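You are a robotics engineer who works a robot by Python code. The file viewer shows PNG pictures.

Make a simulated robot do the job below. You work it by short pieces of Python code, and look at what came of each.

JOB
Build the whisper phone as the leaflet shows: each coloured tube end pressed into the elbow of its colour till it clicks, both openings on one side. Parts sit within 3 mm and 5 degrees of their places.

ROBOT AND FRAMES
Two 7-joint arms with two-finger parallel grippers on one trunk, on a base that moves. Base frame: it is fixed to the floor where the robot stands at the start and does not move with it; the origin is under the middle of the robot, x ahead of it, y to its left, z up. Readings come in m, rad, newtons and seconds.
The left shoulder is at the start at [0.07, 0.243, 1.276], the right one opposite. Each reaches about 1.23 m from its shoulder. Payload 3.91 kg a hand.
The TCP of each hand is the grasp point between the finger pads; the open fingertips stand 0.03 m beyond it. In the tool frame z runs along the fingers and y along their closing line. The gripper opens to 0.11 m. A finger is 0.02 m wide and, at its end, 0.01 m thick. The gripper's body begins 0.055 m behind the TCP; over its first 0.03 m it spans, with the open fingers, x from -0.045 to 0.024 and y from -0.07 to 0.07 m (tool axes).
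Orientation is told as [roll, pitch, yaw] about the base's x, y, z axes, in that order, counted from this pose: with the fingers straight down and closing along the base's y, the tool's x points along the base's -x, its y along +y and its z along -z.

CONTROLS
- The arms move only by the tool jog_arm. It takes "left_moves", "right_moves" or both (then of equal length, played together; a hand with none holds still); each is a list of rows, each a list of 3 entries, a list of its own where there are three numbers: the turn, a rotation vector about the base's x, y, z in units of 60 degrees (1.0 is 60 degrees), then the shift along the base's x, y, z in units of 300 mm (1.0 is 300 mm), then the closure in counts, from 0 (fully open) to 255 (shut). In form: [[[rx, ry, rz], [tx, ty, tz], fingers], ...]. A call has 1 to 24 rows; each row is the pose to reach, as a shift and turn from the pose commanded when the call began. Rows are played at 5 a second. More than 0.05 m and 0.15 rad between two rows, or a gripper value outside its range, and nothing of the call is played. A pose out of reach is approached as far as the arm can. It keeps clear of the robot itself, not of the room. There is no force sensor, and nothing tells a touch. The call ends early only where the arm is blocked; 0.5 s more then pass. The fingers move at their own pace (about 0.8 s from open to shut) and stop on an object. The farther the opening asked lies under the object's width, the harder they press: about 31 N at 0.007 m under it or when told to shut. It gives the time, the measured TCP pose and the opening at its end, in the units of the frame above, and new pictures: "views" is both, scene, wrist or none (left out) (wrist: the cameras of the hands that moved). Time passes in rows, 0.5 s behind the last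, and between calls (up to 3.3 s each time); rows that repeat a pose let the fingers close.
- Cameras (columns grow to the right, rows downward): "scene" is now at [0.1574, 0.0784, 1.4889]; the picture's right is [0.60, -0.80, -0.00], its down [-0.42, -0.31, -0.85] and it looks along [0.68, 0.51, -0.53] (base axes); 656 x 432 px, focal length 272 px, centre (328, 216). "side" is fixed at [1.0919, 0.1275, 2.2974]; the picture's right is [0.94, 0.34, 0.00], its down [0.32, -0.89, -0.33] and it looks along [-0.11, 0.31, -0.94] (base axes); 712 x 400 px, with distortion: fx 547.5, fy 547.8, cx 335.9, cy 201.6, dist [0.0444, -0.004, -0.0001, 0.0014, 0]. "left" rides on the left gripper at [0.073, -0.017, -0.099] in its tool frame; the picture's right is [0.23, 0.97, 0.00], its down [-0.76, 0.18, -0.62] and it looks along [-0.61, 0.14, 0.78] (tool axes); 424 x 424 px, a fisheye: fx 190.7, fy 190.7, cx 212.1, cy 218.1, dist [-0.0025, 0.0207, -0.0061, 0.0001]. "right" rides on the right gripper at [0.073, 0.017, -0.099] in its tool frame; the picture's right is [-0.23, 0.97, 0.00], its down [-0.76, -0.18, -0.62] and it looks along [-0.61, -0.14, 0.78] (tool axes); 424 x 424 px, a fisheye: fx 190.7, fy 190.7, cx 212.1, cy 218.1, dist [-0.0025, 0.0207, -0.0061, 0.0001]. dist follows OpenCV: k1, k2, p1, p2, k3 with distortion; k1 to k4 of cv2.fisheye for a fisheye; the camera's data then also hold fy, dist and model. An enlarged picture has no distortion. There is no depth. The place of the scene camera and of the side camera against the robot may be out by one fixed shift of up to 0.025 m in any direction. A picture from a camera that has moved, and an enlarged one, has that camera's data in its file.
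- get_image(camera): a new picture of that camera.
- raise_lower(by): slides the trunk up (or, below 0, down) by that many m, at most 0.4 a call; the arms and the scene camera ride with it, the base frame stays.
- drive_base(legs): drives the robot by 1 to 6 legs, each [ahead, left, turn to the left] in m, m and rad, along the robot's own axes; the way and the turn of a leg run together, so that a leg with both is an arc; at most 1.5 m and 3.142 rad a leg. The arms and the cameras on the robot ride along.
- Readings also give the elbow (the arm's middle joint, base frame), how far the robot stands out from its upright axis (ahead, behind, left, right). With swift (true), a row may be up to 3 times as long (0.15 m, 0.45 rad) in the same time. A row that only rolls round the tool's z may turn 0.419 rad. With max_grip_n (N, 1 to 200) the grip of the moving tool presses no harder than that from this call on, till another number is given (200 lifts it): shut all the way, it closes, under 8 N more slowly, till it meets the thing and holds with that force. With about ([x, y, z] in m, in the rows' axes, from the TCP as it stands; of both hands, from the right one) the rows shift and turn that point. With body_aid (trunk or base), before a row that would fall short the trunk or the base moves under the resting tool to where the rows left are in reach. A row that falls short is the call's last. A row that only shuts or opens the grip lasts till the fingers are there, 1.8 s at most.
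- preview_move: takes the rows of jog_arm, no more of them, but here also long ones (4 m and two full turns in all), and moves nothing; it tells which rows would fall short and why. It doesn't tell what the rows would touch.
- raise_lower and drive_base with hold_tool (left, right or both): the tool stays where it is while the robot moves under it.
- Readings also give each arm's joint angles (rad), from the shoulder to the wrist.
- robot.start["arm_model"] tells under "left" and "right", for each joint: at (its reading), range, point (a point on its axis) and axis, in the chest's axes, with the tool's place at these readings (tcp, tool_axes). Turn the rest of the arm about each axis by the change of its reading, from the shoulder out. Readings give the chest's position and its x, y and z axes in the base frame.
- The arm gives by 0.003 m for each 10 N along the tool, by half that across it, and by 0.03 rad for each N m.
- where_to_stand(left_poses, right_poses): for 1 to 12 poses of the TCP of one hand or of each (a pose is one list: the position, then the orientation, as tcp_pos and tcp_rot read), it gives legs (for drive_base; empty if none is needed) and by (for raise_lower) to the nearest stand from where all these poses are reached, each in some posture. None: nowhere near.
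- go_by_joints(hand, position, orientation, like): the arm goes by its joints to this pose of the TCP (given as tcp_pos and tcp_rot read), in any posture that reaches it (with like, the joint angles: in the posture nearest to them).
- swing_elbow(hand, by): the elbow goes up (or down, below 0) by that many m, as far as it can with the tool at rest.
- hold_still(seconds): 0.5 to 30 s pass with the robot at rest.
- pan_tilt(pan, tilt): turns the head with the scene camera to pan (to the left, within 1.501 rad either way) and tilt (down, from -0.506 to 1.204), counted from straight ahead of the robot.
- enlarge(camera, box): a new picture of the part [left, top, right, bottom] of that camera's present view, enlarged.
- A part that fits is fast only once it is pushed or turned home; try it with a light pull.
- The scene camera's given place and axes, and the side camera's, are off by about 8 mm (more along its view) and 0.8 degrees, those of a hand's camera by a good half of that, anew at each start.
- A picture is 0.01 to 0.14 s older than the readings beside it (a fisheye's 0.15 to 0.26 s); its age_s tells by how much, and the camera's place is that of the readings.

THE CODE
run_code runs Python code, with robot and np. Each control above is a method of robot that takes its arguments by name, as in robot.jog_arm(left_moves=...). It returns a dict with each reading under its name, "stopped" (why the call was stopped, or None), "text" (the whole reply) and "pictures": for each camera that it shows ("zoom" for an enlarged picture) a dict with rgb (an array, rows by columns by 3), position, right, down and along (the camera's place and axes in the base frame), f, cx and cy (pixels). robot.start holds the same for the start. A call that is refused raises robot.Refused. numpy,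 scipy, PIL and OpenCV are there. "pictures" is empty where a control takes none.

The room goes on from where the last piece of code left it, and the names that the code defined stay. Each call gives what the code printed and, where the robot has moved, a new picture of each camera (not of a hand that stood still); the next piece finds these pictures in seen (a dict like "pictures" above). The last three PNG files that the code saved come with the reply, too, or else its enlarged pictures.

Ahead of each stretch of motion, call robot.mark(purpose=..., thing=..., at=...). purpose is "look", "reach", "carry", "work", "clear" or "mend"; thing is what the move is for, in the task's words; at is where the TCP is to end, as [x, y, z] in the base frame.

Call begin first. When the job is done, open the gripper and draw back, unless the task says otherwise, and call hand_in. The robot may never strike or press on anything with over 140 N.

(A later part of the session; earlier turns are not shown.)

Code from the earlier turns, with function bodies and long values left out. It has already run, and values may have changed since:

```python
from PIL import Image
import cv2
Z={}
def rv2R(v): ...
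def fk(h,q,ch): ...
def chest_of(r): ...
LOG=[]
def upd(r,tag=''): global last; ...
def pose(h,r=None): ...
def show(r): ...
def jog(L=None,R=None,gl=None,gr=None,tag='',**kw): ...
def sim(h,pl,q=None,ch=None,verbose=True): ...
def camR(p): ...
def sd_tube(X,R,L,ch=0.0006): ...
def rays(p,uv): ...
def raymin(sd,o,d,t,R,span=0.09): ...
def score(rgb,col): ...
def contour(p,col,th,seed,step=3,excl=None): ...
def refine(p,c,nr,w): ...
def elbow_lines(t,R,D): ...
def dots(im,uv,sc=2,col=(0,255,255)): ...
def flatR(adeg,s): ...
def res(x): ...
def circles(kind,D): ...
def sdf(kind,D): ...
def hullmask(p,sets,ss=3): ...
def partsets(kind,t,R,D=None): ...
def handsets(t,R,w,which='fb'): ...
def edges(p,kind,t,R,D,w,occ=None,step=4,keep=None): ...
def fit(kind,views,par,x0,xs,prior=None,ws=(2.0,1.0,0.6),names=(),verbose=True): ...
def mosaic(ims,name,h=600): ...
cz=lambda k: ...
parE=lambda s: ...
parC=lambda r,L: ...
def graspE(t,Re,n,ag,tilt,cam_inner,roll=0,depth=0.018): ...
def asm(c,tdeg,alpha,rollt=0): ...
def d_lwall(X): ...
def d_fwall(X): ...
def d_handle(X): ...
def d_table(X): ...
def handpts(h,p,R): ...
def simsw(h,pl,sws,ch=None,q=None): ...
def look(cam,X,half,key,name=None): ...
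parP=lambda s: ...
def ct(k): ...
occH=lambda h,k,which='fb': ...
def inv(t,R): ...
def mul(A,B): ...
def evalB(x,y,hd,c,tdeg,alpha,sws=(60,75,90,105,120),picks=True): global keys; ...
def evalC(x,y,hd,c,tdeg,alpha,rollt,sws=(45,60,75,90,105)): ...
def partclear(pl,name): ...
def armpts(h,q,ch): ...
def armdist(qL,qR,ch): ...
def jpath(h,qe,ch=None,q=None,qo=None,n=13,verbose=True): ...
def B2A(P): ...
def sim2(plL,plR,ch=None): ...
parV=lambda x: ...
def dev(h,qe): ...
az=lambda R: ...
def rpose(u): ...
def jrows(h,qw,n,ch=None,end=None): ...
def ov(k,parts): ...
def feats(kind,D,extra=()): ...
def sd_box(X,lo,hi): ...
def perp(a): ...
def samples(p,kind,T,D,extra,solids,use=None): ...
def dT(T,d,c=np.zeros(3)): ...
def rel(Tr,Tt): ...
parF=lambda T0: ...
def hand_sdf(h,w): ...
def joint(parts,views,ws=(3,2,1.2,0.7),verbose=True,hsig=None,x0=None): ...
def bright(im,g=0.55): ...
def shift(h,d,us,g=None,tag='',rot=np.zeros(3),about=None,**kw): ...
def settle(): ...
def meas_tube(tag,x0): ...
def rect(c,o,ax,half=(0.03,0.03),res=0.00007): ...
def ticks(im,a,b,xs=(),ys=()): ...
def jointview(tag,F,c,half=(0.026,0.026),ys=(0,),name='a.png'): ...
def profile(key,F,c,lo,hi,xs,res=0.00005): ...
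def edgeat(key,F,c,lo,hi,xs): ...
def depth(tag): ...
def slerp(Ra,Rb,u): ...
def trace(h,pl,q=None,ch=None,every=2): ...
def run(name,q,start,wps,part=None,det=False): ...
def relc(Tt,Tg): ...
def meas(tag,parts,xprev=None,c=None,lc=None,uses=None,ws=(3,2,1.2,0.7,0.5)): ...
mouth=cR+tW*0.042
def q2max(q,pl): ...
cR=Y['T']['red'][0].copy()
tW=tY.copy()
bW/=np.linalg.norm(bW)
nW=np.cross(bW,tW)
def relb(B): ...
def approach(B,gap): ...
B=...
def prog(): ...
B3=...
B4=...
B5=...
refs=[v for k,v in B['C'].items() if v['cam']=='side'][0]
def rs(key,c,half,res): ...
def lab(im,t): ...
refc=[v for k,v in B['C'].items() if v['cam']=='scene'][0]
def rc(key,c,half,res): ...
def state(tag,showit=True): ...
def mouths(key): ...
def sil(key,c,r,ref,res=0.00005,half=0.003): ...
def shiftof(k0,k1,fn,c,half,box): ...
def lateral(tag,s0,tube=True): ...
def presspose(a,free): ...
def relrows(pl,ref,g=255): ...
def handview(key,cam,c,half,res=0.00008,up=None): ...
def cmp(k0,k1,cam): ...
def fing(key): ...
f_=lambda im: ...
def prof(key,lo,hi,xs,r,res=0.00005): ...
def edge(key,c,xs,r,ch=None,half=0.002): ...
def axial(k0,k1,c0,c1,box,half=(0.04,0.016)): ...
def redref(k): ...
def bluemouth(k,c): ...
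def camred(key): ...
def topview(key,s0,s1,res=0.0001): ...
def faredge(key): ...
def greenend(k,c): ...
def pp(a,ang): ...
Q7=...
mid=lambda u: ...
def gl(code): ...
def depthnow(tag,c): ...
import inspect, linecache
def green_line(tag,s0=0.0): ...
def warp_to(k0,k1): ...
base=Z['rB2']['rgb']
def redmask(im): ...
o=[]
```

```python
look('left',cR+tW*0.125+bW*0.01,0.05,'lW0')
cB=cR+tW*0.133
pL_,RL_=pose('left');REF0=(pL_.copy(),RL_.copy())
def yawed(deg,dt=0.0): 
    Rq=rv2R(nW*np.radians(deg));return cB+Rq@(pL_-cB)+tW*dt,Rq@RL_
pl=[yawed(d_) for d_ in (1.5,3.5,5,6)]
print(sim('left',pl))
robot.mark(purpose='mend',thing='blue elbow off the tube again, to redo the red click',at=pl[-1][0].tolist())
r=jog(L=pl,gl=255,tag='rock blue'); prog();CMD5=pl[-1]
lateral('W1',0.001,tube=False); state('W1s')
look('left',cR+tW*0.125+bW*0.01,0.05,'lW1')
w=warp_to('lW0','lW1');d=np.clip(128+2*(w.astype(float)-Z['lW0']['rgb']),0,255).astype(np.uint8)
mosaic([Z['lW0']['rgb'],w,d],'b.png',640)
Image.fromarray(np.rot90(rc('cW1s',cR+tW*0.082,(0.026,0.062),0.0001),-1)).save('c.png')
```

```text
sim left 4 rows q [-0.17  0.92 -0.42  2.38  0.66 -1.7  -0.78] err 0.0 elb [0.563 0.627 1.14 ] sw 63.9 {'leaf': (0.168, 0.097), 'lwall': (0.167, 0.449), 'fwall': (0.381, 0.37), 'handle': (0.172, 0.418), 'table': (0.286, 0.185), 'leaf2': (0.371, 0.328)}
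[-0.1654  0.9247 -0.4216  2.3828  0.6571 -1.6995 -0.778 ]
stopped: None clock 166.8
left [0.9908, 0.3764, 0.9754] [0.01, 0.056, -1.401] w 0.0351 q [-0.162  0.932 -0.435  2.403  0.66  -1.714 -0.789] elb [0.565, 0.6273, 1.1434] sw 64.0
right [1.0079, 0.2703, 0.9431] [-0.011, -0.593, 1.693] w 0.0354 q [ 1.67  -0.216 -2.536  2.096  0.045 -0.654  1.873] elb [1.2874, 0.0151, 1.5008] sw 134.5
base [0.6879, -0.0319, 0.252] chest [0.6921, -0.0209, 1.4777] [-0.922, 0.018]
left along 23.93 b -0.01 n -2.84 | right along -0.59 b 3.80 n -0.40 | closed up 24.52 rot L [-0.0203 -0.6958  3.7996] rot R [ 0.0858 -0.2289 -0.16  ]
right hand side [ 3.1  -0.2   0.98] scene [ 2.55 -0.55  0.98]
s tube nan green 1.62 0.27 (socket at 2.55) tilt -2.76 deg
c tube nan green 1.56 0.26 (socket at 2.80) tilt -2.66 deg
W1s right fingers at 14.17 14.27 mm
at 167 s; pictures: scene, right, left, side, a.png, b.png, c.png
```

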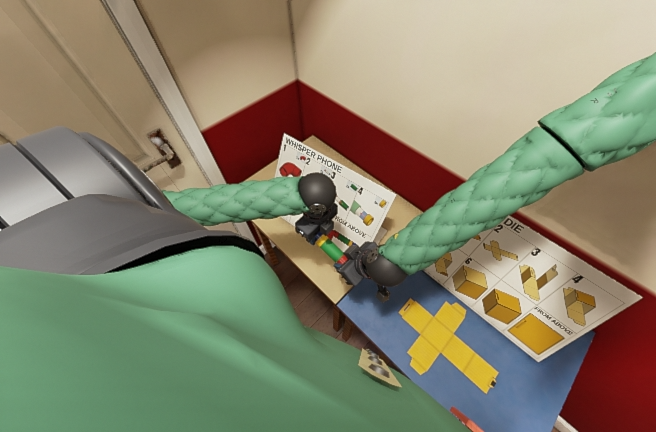

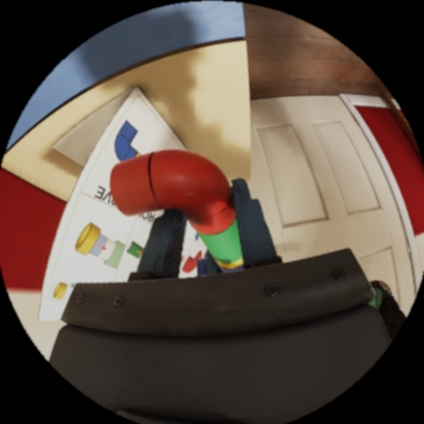

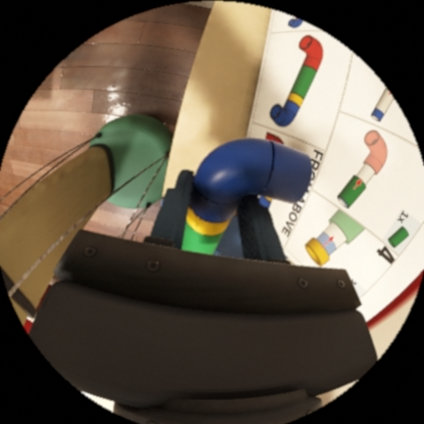

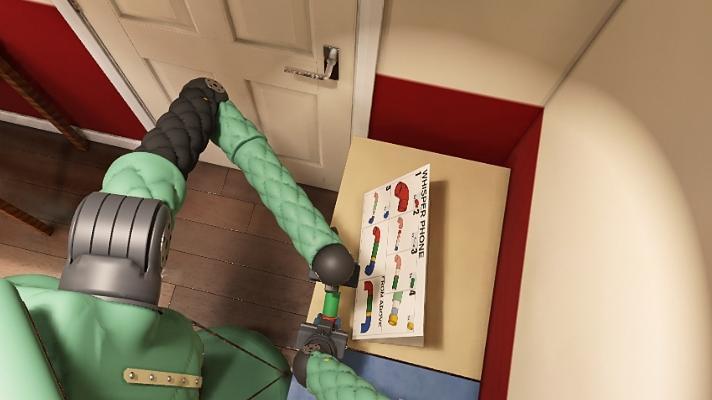

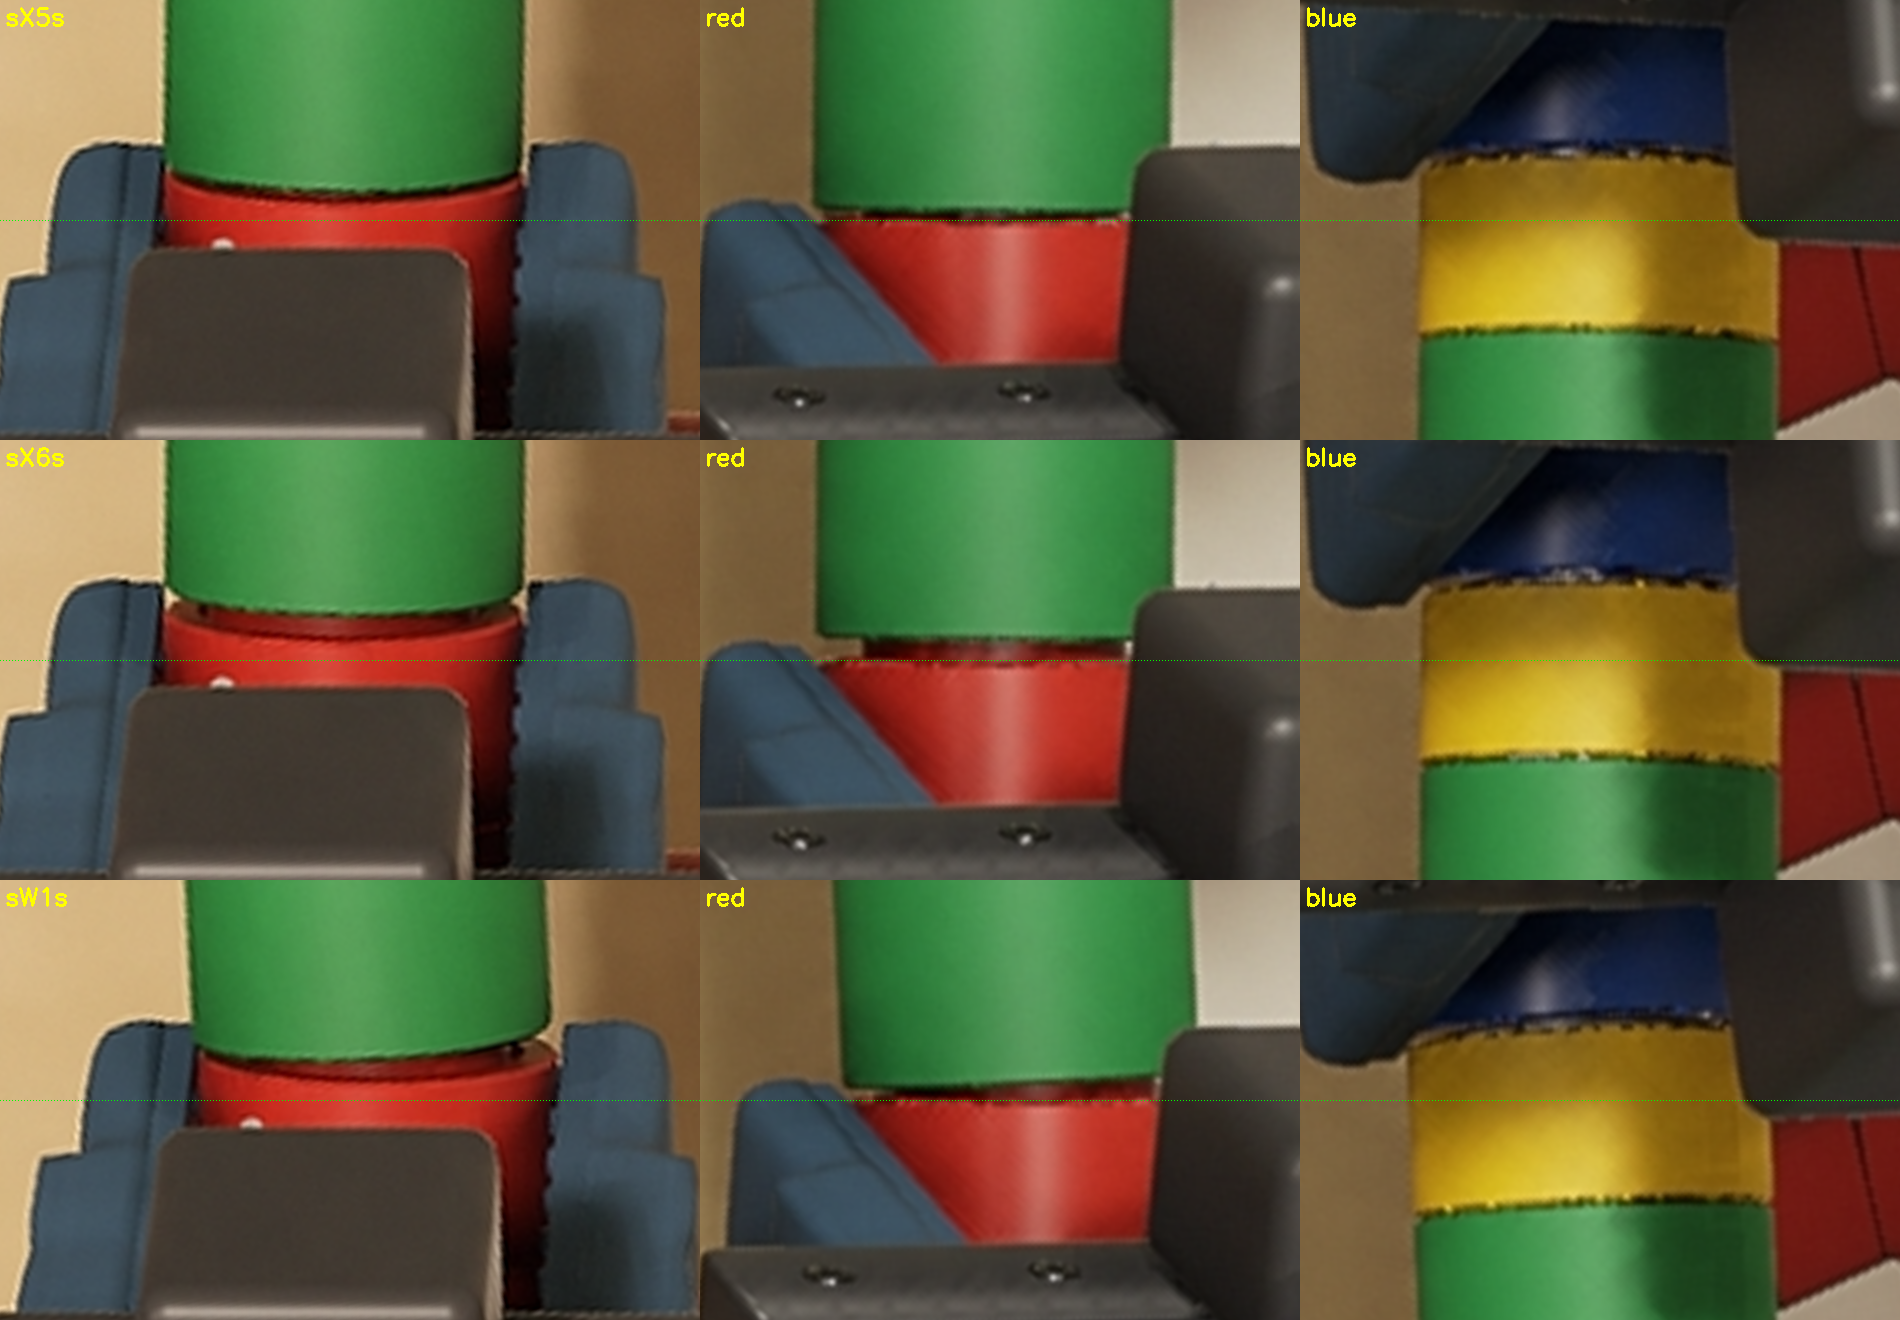

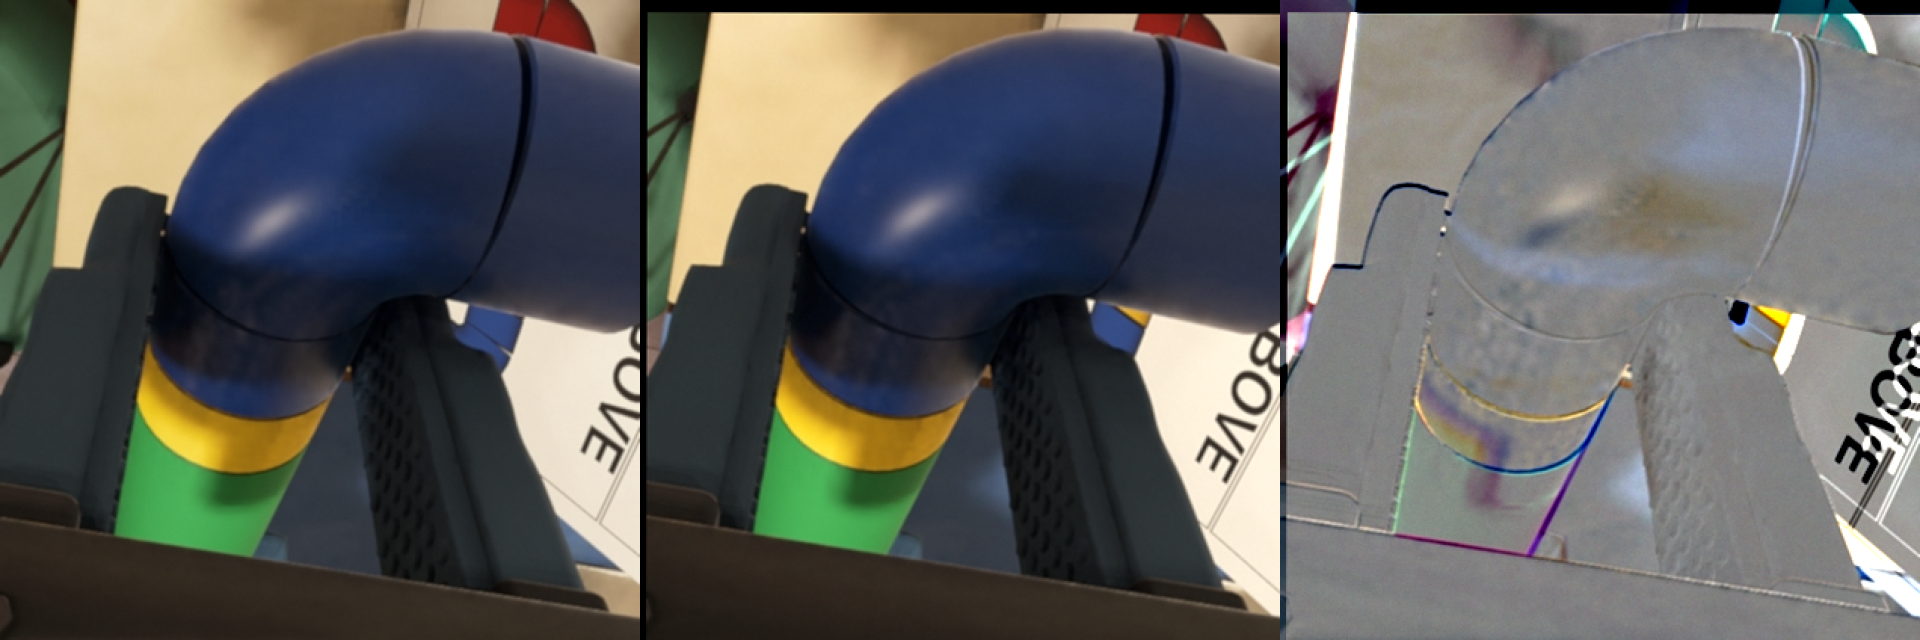

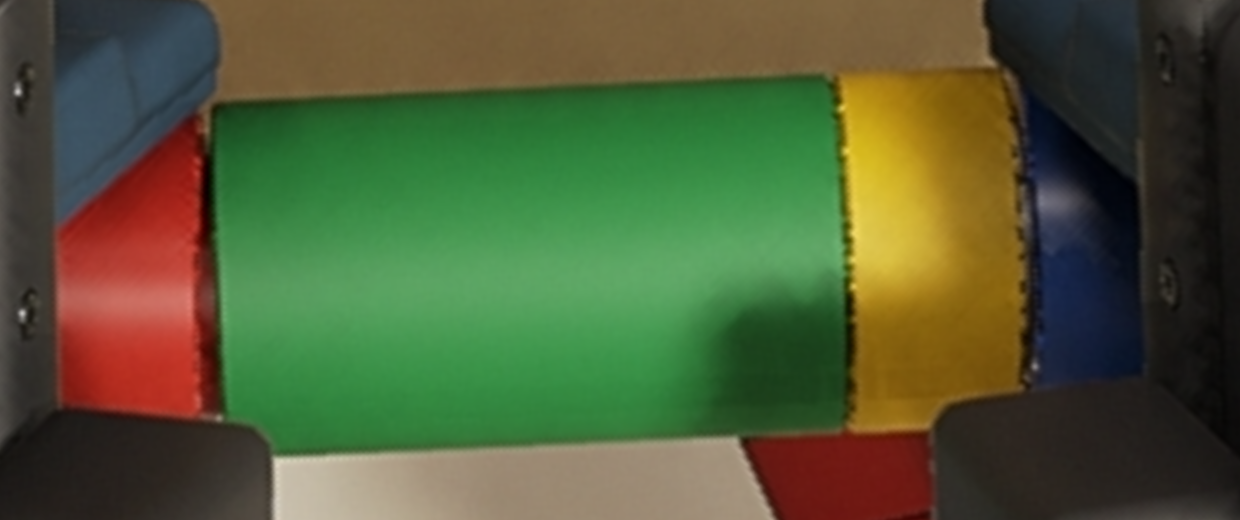

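```python
pl=[yawed(6,dt) for dt in (0.002,0.004,0.006)]
robot.mark(purpose='mend',thing='blue elbow off the tube again, to redo the red click',at=(pose('left')[0]+tW*0.005).tolist())
r=robot.jog_arm(left_moves=relrows(pl,CMD5)); upd(r,'draw blue'); show(r); prog();CMD5=pl[-1]
lateral('W2',0.003,tube=False); state('W2s')
look('left',cR+tW*0.129+bW*0.01,0.05,'lW2')
w=warp_to('lW0','lW2');d=np.clip(128+2*(w.astype(float)-Z['lW0']['rgb']),0,255).astype(np.uint8)
mosaic([Z['lW0']['rgb'],w,d],'b.png',640)
Image.fromarray(np.rot90(rc('cW2s',cR+tW*0.082,(0.026,0.062),0.0001),-1)).save('c.png')
```

```text
stopped: None clock 167.6
left [0.9891, 0.3825, 0.9768] [0.01, 0.052, -1.398] w 0.0351 q [-0.171  0.944 -0.422  2.405  0.67  -1.703 -0.787] elb [0.5598, 0.6353, 1.1465] sw 65.0
right [1.0067, 0.2695, 0.9426] [-0.012, -0.597, 1.696] w 0.0354 q [ 1.669 -0.216 -2.536  2.096  0.045 -0.654  1.873] elb [1.2862, 0.0202, 1.4953] sw 134.5
base [0.6879, -0.0319, 0.252] chest [0.692, -0.0208, 1.4777] [-0.922, 0.018]
left along 17.54 b -1.01 n -3.32 | right along 0.19 b 2.52 n -0.68 | closed up 17.35 rot L [-0.2463 -0.7274  3.9728] rot R [ 0.3194 -0.2473 -0.0207]
right hand side [ 2.7  -1.25  0.99] scene [ 2.05 -1.4   0.99]
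s tube nan green 1.20 -0.29 (socket at 2.15) tilt -3.06 deg
c tube nan green 1.05 -0.33 (socket at 2.30) tilt -2.82 deg
W2s right fingers at 13.09 13.21 mm
at 168 s; pictures: scene, left, side, a.png, b.png, c.png
```

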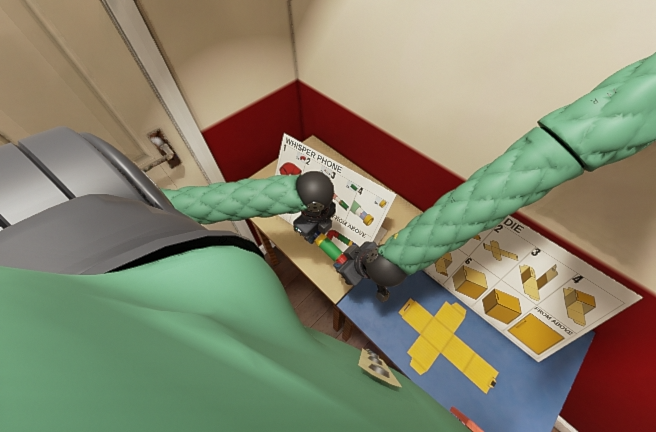

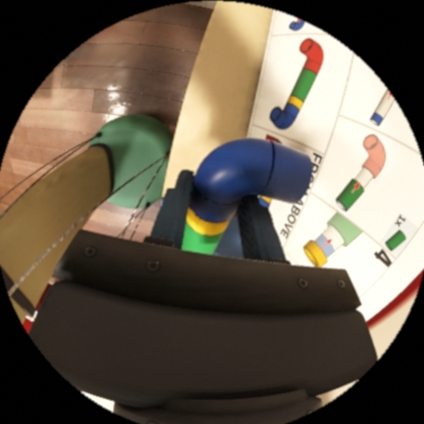

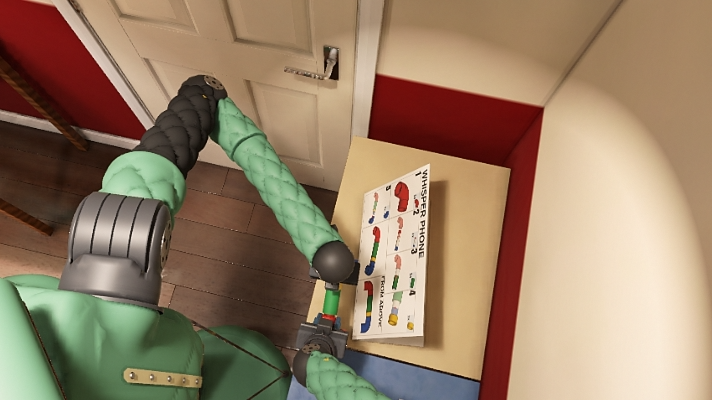

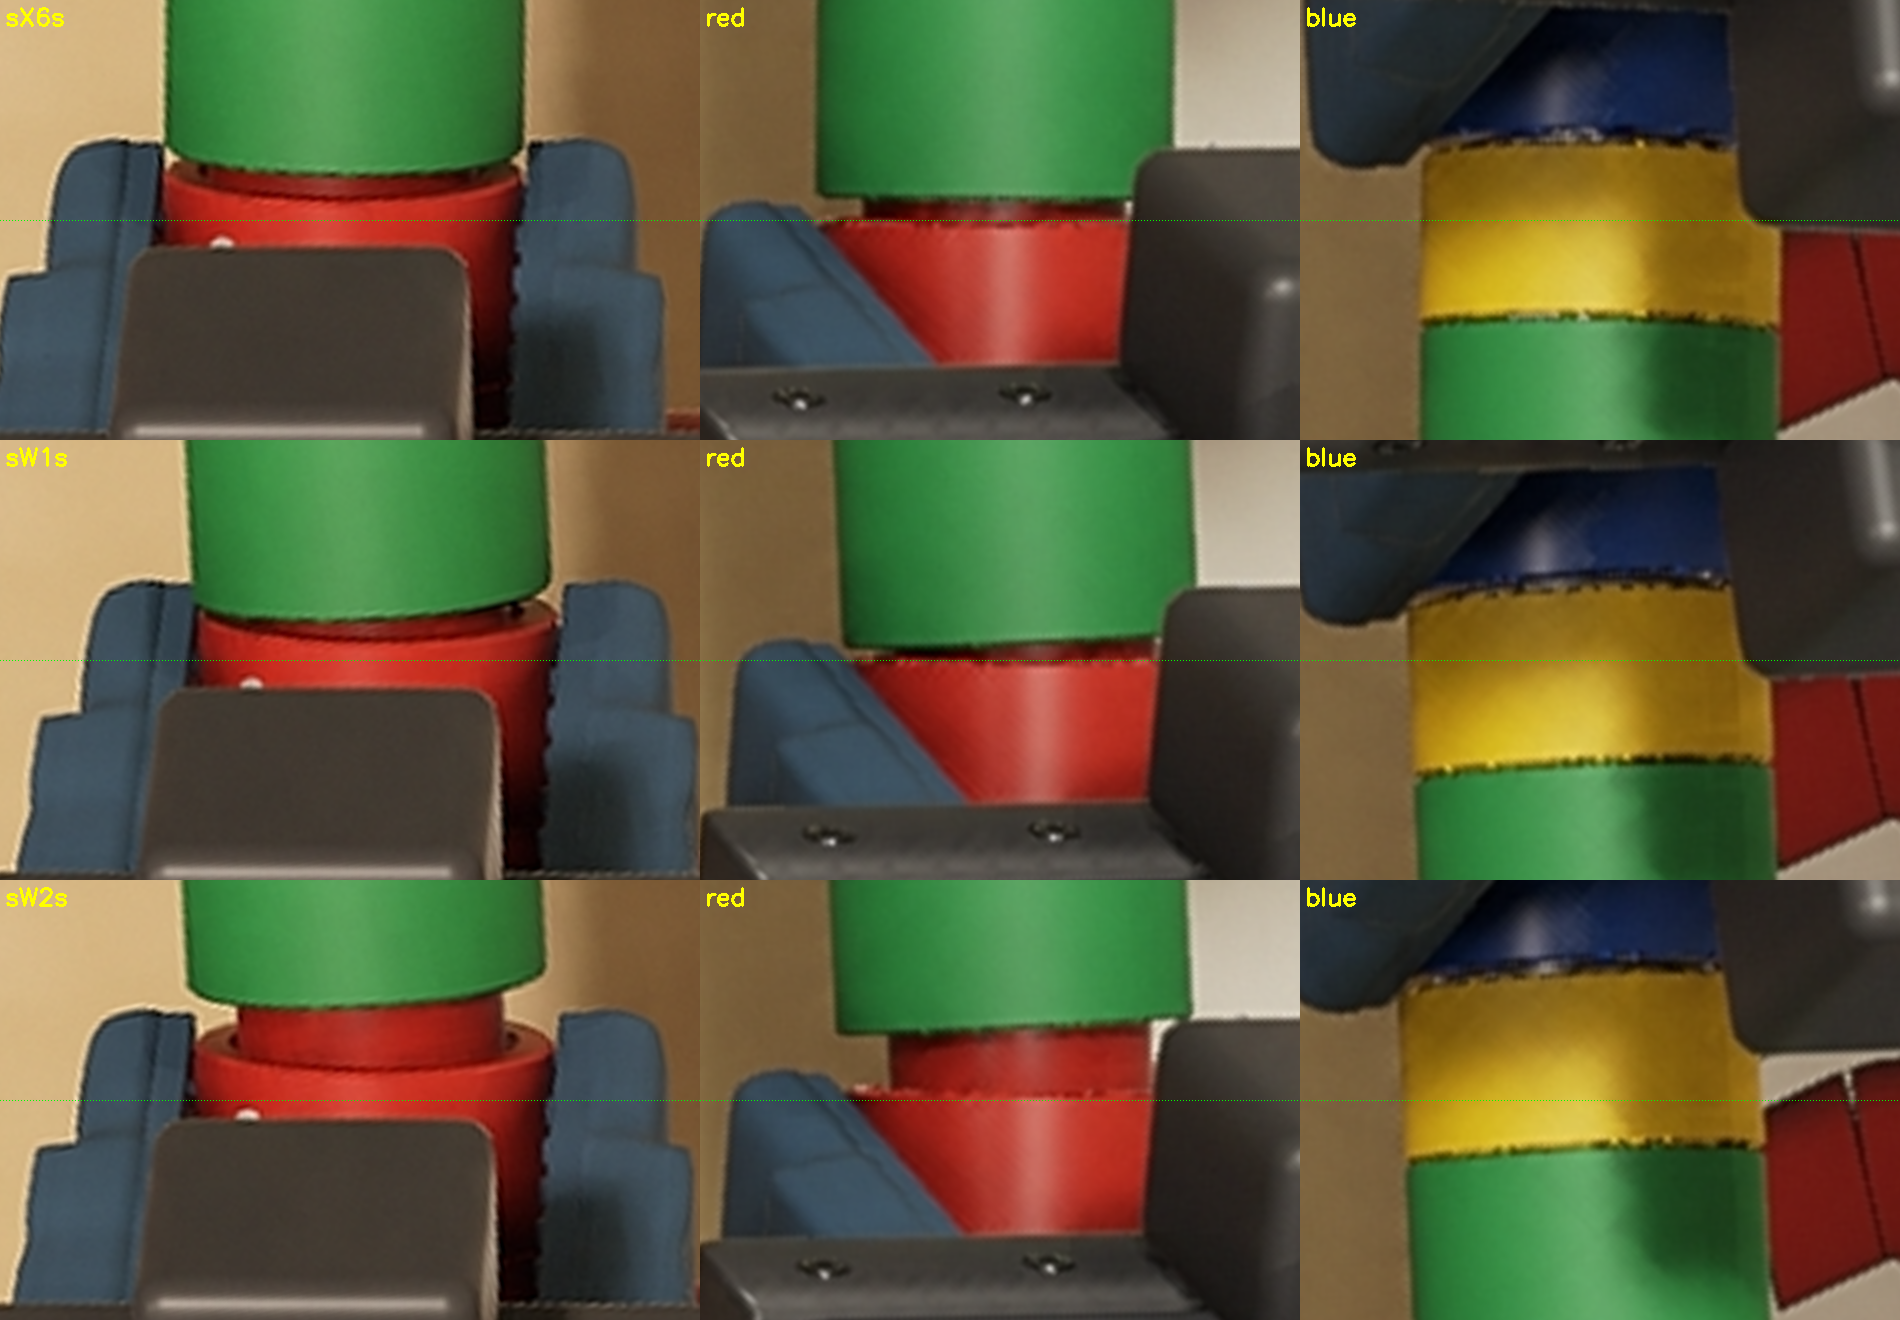

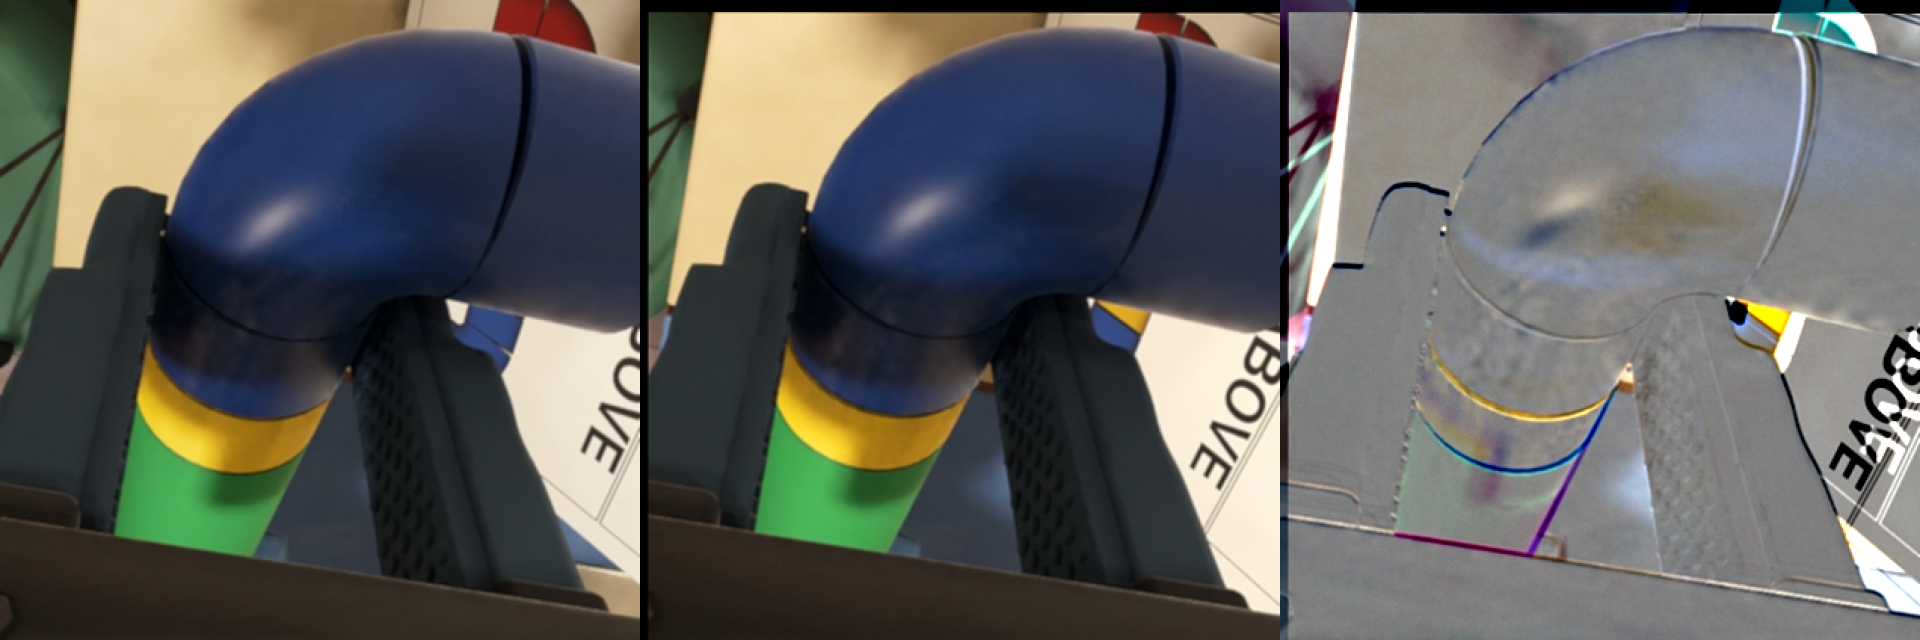

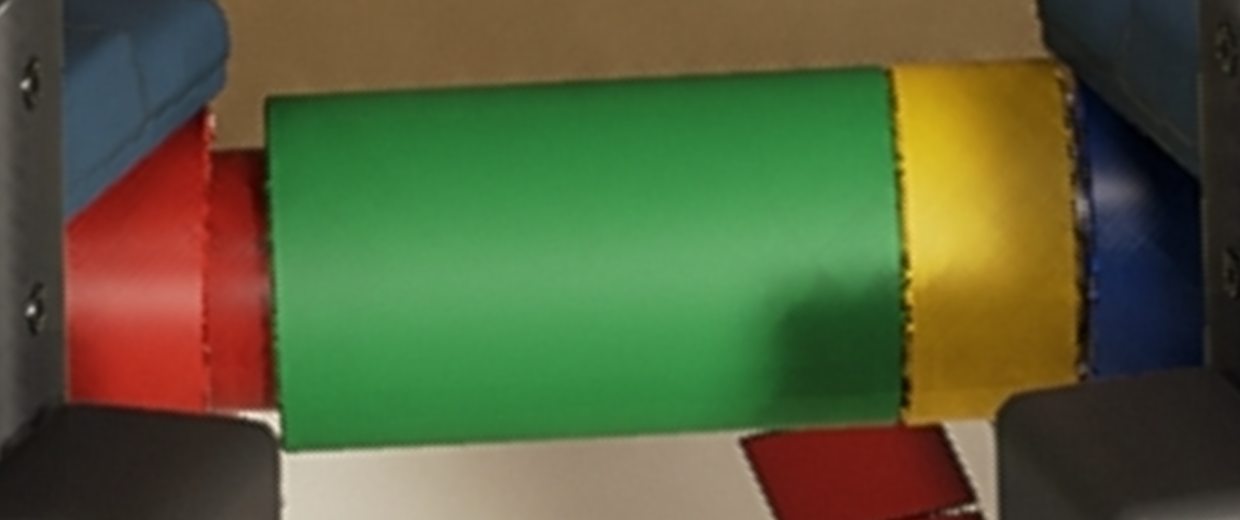

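```python
LG={}
for tg,rd in LOG: LG[tg]=rd
for tg in ('creep','press X','ease X','pull X','rock blue','draw blue','press tube','press more','pull'):
    rd=LG[tg];print(tg,np.round(rd['right_joint angles'],4),np.round(rd['left_joint angles'],4),rd['chest position'])
```

```text
creep [ 1.672 -0.218 -2.536  2.101  0.051 -0.651  1.874] [-0.131  0.939 -0.464  2.4    0.681 -1.724 -0.843] [0.6934, -0.0204, 1.4752]
press X [ 1.677 -0.22  -2.543  2.107  0.063 -0.649  1.876] [-0.124  0.927 -0.476  2.396  0.668 -1.728 -0.838] [0.6933, -0.0203, 1.4752]
ease X [ 1.669 -0.218 -2.534  2.098  0.045 -0.651  1.874] [-0.141  0.937 -0.454  2.396  0.675 -1.716 -0.85 ] [0.6922, -0.0208, 1.4777]
pull X [ 1.669 -0.216 -2.534  2.1    0.045 -0.651  1.874] [-0.141  0.939 -0.452  2.398  0.677 -1.721 -0.846] [0.6921, -0.0208, 1.4777]
rock blue [ 1.67  -0.216 -2.536  2.096  0.045 -0.654  1.873] [-0.162  0.932 -0.435  2.403  0.66  -1.714 -0.789] [0.6921, -0.0209, 1.4777]
draw blue [ 1.669 -0.216 -2.536  2.096  0.045 -0.654  1.873] [-0.171  0.944 -0.422  2.405  0.67  -1.703 -0.787] [0.692, -0.0208, 1.4777]
press tube [ 1.67  -0.216 -2.536  2.101  0.045 -0.649  1.873] [-0.311  1.079 -0.374  2.004  2.218 -1.044 -0.251] [0.6922, -0.0196, 1.4754]
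press more [ 1.67  -0.213 -2.539  2.103  0.045 -0.651  1.874] [-0.304  1.073 -0.379  2.002  2.213 -1.047 -0.246] [0.6923, -0.0196, 1.4754]
pull [ 1.67  -0.218 -2.534  2.1    0.045 -0.648  1.873] [-0.314  1.082 -0.368  2.004  2.22  -1.045 -0.251] [0.6922, -0.0195, 1.4754]
at 168 s; pictures: none, as the robot has not moved
```

```python
for h,f_ in (('right',-tW),('left',tW)):
    rd=LG['pull X'];q=np.array(rd[h+'_joint angles']);p,Rr,P,A=fk(h,q,chest_of(rd))
    Jv=np.cross(A,p-P).T;Jw=A.T
    print(h,'tau per N (axial)',np.round(Jv.T@f_,3),' (b)',np.round(Jv.T@bW,3),' per Nm yaw',np.round(Jw.T@nW,2))
    for Ks in ([1,1,1,1,1,1,1],[4,4,4,4,1,1,1],[8,8,8,8,1,1,1],[12,12,6,6,1,1,1]):
        Ci=np.diag(1/np.array(Ks,float));Cw=Jw@Ci@Jw.T;k=np.trace(Cw)/3/0.03;Cv=Jv@Ci@Jv.T/k
        print('  K',Ks,'wrist k %.0f'%k,'mm/10N tool x,y,z',np.round(np.diag(Rr.T@Cv@Rr)*1e4,2),'t,b,n',np.round([v@Cv@v*1e4 for v in (tW,bW,nW)],2),'rot per 10 N axial',np.round(Jw@Ci@Jv.T@f_/k*10,4))
print(np.array(LG['press X']['right_joint angles'])-LG['pull X']['right_joint angles'])
```

```text
right tau per N (axial) [-0.161  0.168 -0.602  0.286  0.105  0.056  0.   ]  (b) [ 0.525  0.476 -0.231 -0.571  0.035 -0.181 -0.   ]  per Nm yaw [ 0.29 -0.96 -0.01  0.3  -0.82  0.28 -0.95]
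  K [1, 1, 1, 1, 1, 1, 1] wrist k 78 mm/10N tool x,y,z [ 68.9  117.78  17.82] t,b,n [ 65.88 117.64  20.94] rot per 10 N axial [-0.0984  0.0204 -0.0151]
  K [4, 4, 4, 4, 1, 1, 1] wrist k 44 mm/10N tool x,y,z [32.73 57.28  7.79] t,b,n [31.2  57.2   9.39] rot per 10 N axial [-0.0574  0.02   -0.0151]
  K [8, 8, 8, 8, 1, 1, 1] wrist k 39 mm/10N tool x,y,z [20.67 37.11  4.45] t,b,n [19.64 37.05  5.55] rot per 10 N axial [-0.0438  0.0198 -0.0151]
  K [12, 12, 6, 6, 1, 1, 1] wrist k 39 mm/10N tool x,y,z [24.72 35.77  4.57] t,b,n [23.81 35.74  5.49] rot per 10 N axial [-0.0505  0.0174 -0.0122]
left tau per N (axial) [ 0.162  0.444  0.345 -0.204 -0.135 -0.124  0.   ]  (b) [ 0.492 -0.054  0.325 -0.104 -0.126  0.141 -0.   ]  per Nm yaw [ 0.29 -0.18  0.79 -0.45 -0.3   0.17  0.97]
  K [1, 1, 1, 1, 1, 1, 1] wrist k 78 mm/10N tool x,y,z [54.77 50.66 40.86] t,b,n [53.69 51.12 41.46] rot per 10 N axial [ 0.1058 -0.0198  0.0379]
  K [4, 4, 4, 4, 1, 1, 1] wrist k 44 mm/10N tool x,y,z [29.98 28.2  17.88] t,b,n [29.18 28.4  18.46] rot per 10 N axial [ 0.0769 -0.005   0.02  ]
  K [8, 8, 8, 8, 1, 1, 1] wrist k 39 mm/10N tool x,y,z [21.72 20.71 10.21] t,b,n [21.01 20.82 10.8 ] rot per 10 N axial [ 0.0672 -0.0001  0.0141]
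  K [12, 12, 6, 6, 1, 1, 1] wrist k 39 mm/10N tool x,y,z [21.44 19.31 11.41] t,b,n [20.34 19.45 12.36] rot per 10 N axial [ 0.0641 -0.001   0.0184]
[ 0.008 -0.004 -0.009  0.007  0.018  0.002  0.002]
at 168 s; pictures: none, as the robot has not moved
```

```python
pre=[yawed(3.5,0.0045),yawed(1.2,0.002)]
pa,Ra=yawed(0.4,0.0);pL_,RL_=pa+nW*0.0006,Ra;pR_=np.array(LG['pull X']['right_tcp_pos'])
FREE=0.0018
pl=pre+[presspose(a_,FREE) for a_ in (0.001,0.005,0.010,0.015,0.020,0.025,0.029,0.029)]
sim('left',pl)
robot.mark(purpose='work',thing='red tube end into the red elbow, till it clicks',at=(pL_-tW*0.015).tolist())
r=robot.jog_arm(left_moves=relrows(pl,CMD5)); upd(r,'press hard'); show(r); prog();CMD5=pl[-1]
look('side',cR+tW*0.06,0.07,'sW3s');look('scene',cR+tW*0.075,0.06,'cW3s')
Image.fromarray(np.rot90(rc('cW3s',cR+tW*0.07,(0.026,0.062),0.0001),-1)).save('c.png')
look('left',cR+tW*0.11+bW*0.01,0.05,'lW3');look('right',mouth-tW*0.033+bW*0.012,0.06,'rW3')
w=warp_to('lW0','lW3');d=np.clip(128+2*(w.astype(float)-Z['lW0']['rgb']),0,255).astype(np.uint8)
w2=warp_to('rX6','rW3');d2=np.clip(128+2*(w2.astype(float)-Z['rX6']['rgb']),0,255).astype(np.uint8)
mosaic([w,d,d2],'b.png',640)
Image.fromarray(rs('sW3s',cR+tW*0.06,(0.035,0.06),0.00015)).save('a.png')
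```

```text
sim left 10 rows q [-0.13  0.89 -0.48  2.37  0.67 -1.7  -0.85] err 0.0 elb [0.576 0.617 1.124] sw 61.2 {'leaf': (0.165, 0.095), 'lwall': (0.164, 0.459), 'fwall': (0.38, 0.37), 'handle': (0.17, 0.414), 'table': (0.277, 0.176), 'leaf2': (0.354, 0.305)}
stopped: None clock 169.8
left [0.9969, 0.3606, 0.9695] [-0.005, 0.043, -1.467] w 0.0352 q [-0.124  0.904 -0.478  2.396  0.658 -1.737 -0.838] elb [0.5791, 0.6212, 1.1291] sw 61.7
right [1.0063, 0.2582, 0.9412] [-0.001, -0.565, 1.686] w 0.0348 q [ 1.681 -0.222 -2.548  2.11   0.068 -0.648  1.874] elb [1.2829, 0.0204, 1.5027] sw 135.7
base [0.6879, -0.0319, 0.252] chest [0.6926, -0.0204, 1.4764] [-0.922, 0.018]
left along 41.33 b 4.26 n -3.70 | right along 11.29 b 0.84 n 1.25 | closed up 30.04 rot L [-0.8726  0.0821  0.066 ] rot R [-1.5645  0.055  -0.2444]
at 170 s; pictures: scene, right, left, side, c.png, b.png, a.png
```

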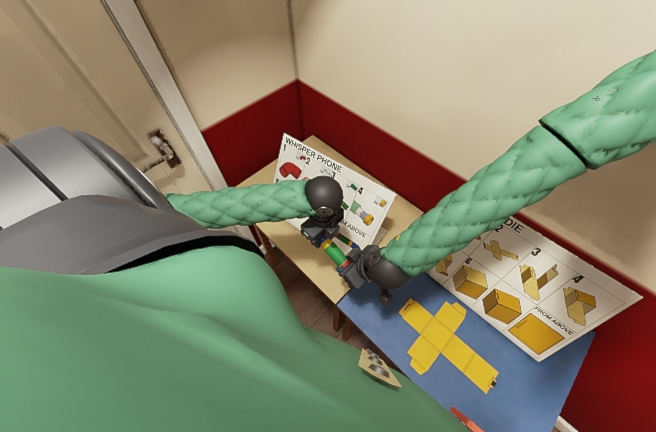

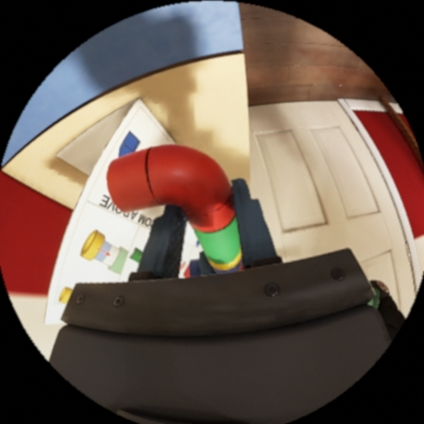

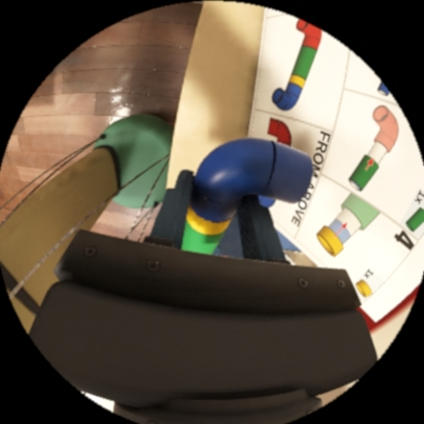

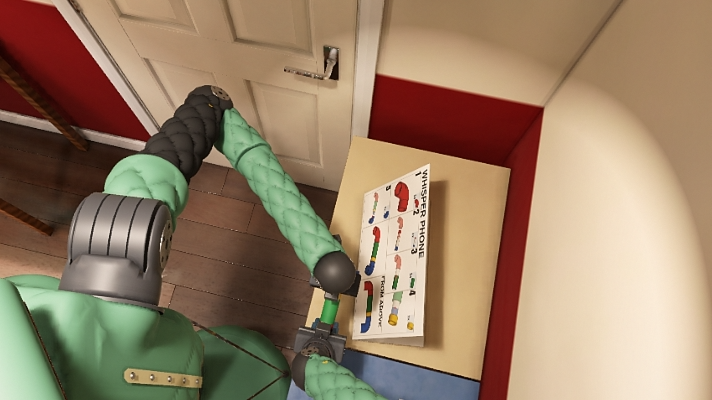

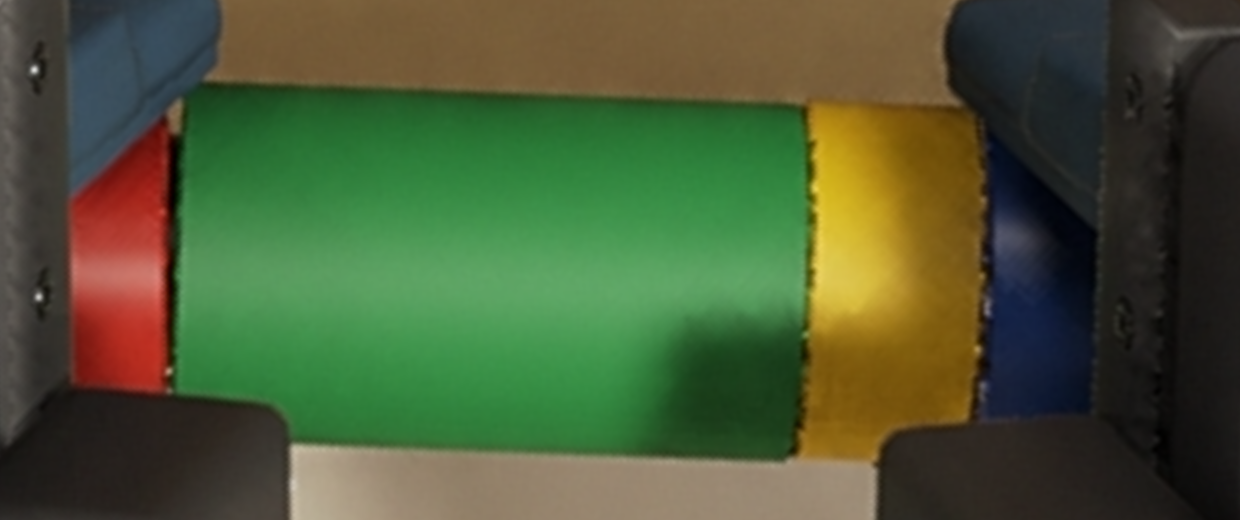

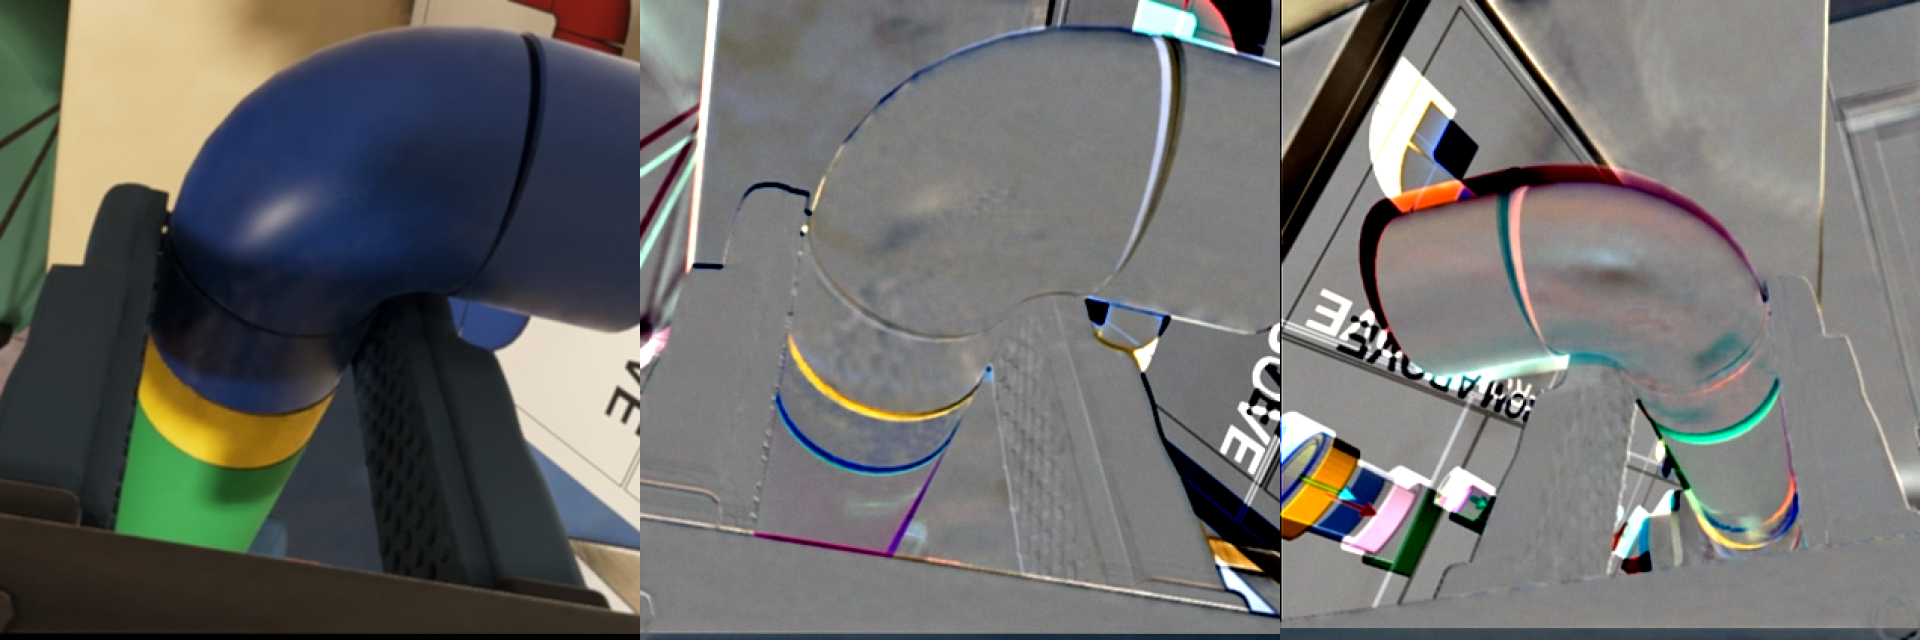

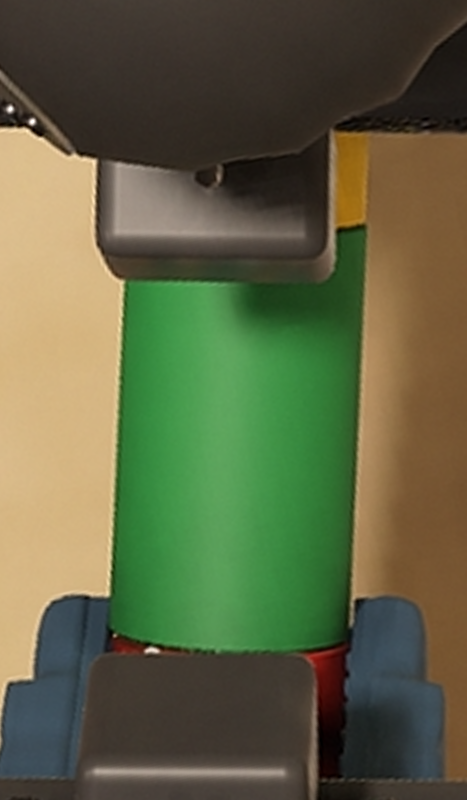

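```python
NEU=(pL_-tW*0.006,RL_.copy())
cS2=cR+tW*0.027;cB2=cR+tW*0.127
def bent(u,pull=0.0,t1=7.1,t2=3.3):
    R1=rv2R(nW*np.radians(t1*u));R2=rv2R(nW*np.radians(t2*u))
    p=cB2+R2@(NEU[0]-cB2);p=cS2+R1@(p-cS2)
    return p+R1@tW*pull,R1@R2@NEU[1]
def mix(a,b,u): return a[0]+(b[0]-a[0])*u,slerp(a[1],b[1],u)
pl=[mix(CMD5,NEU,u_) for u_ in (0.2,0.5,0.8)]+[bent(u_) for u_ in (0.05,0.3,0.6,0.85,1)]
sim('left',pl)
robot.mark(purpose='mend',thing='blue elbow off the tube again, to redo the red click',at=pl[-1][0].tolist())
r=robot.jog_arm(left_moves=relrows(pl,CMD5)); upd(r,'bend'); show(r); prog();CMD5=pl[-1]
def views(tag,s=0.08):
    look('side',cR+tW*0.06,0.07,'s'+tag);look('scene',cR+tW*s,0.065,'c'+tag)
    look('left',pose('left')[0]-tW*0.012+bW*0.01,0.05,'l'+tag);look('right',mouth-tW*0.024+bW*0.012,0.06,'r'+tag)
    w=warp_to('lW0','l'+tag);d=np.clip(128+2*(w.astype(float)-Z['lW0']['rgb']),0,255).astype(np.uint8)
    w2=warp_to('rX6','r'+tag);d2=np.clip(128+2*(w2.astype(float)-Z['rX6']['rgb']),0,255).astype(np.uint8)
    mosaic([w,d,w2,d2],'b.png',480)
    a=np.rot90(rc('c'+tag,cR+tW*s,(0.032,0.07),0.0001),-1);b=np.rot90(rs('s'+tag,cR+tW*0.06,(0.032,0.07),0.0001),-1)
    Image.fromarray(np.vstack([a,b])).save('a.png')
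views('W4')
```

```text
sim left 8 rows q [-0.21  0.91 -0.41  2.41  0.61 -1.69 -0.7 ] err 0.0 elb [0.549 0.62  1.136] sw 63.1 {'leaf': (0.166, 0.095), 'lwall': (0.169, 0.454), 'fwall': (0.38, 0.37), 'handle': (0.17, 0.423), 'table': (0.278, 0.178), 'leaf2': (0.357, 0.309)}
stopped: None clock 171.7
left [0.9814, 0.3701, 0.9766] [0.054, 0.048, -1.3] w 0.0347 q [-0.213  0.925 -0.414  2.433  0.609 -1.691 -0.689] elb [0.5491, 0.6227, 1.1423] sw 63.6
right [1.0025, 0.268, 0.9423] [-0.006, -0.593, 1.712] w 0.0348 q [ 1.672 -0.218 -2.538  2.1    0.038 -0.642  1.868] elb [1.2862, 0.019, 1.4994] sw 134.7
base [0.6879, -0.0319, 0.252] chest [0.6925, -0.02, 1.4762] [-0.922, 0.018]
left along 28.54 b -10.06 n -0.15 | right along 1.25 b -1.83 n -0.66 | closed up 27.29 rot L [ 0.0322 -3.2584  9.4531] rot R [0.0568 0.0075 1.0886]
at 172 s; pictures: scene, right, left, side, b.png, a.png
```

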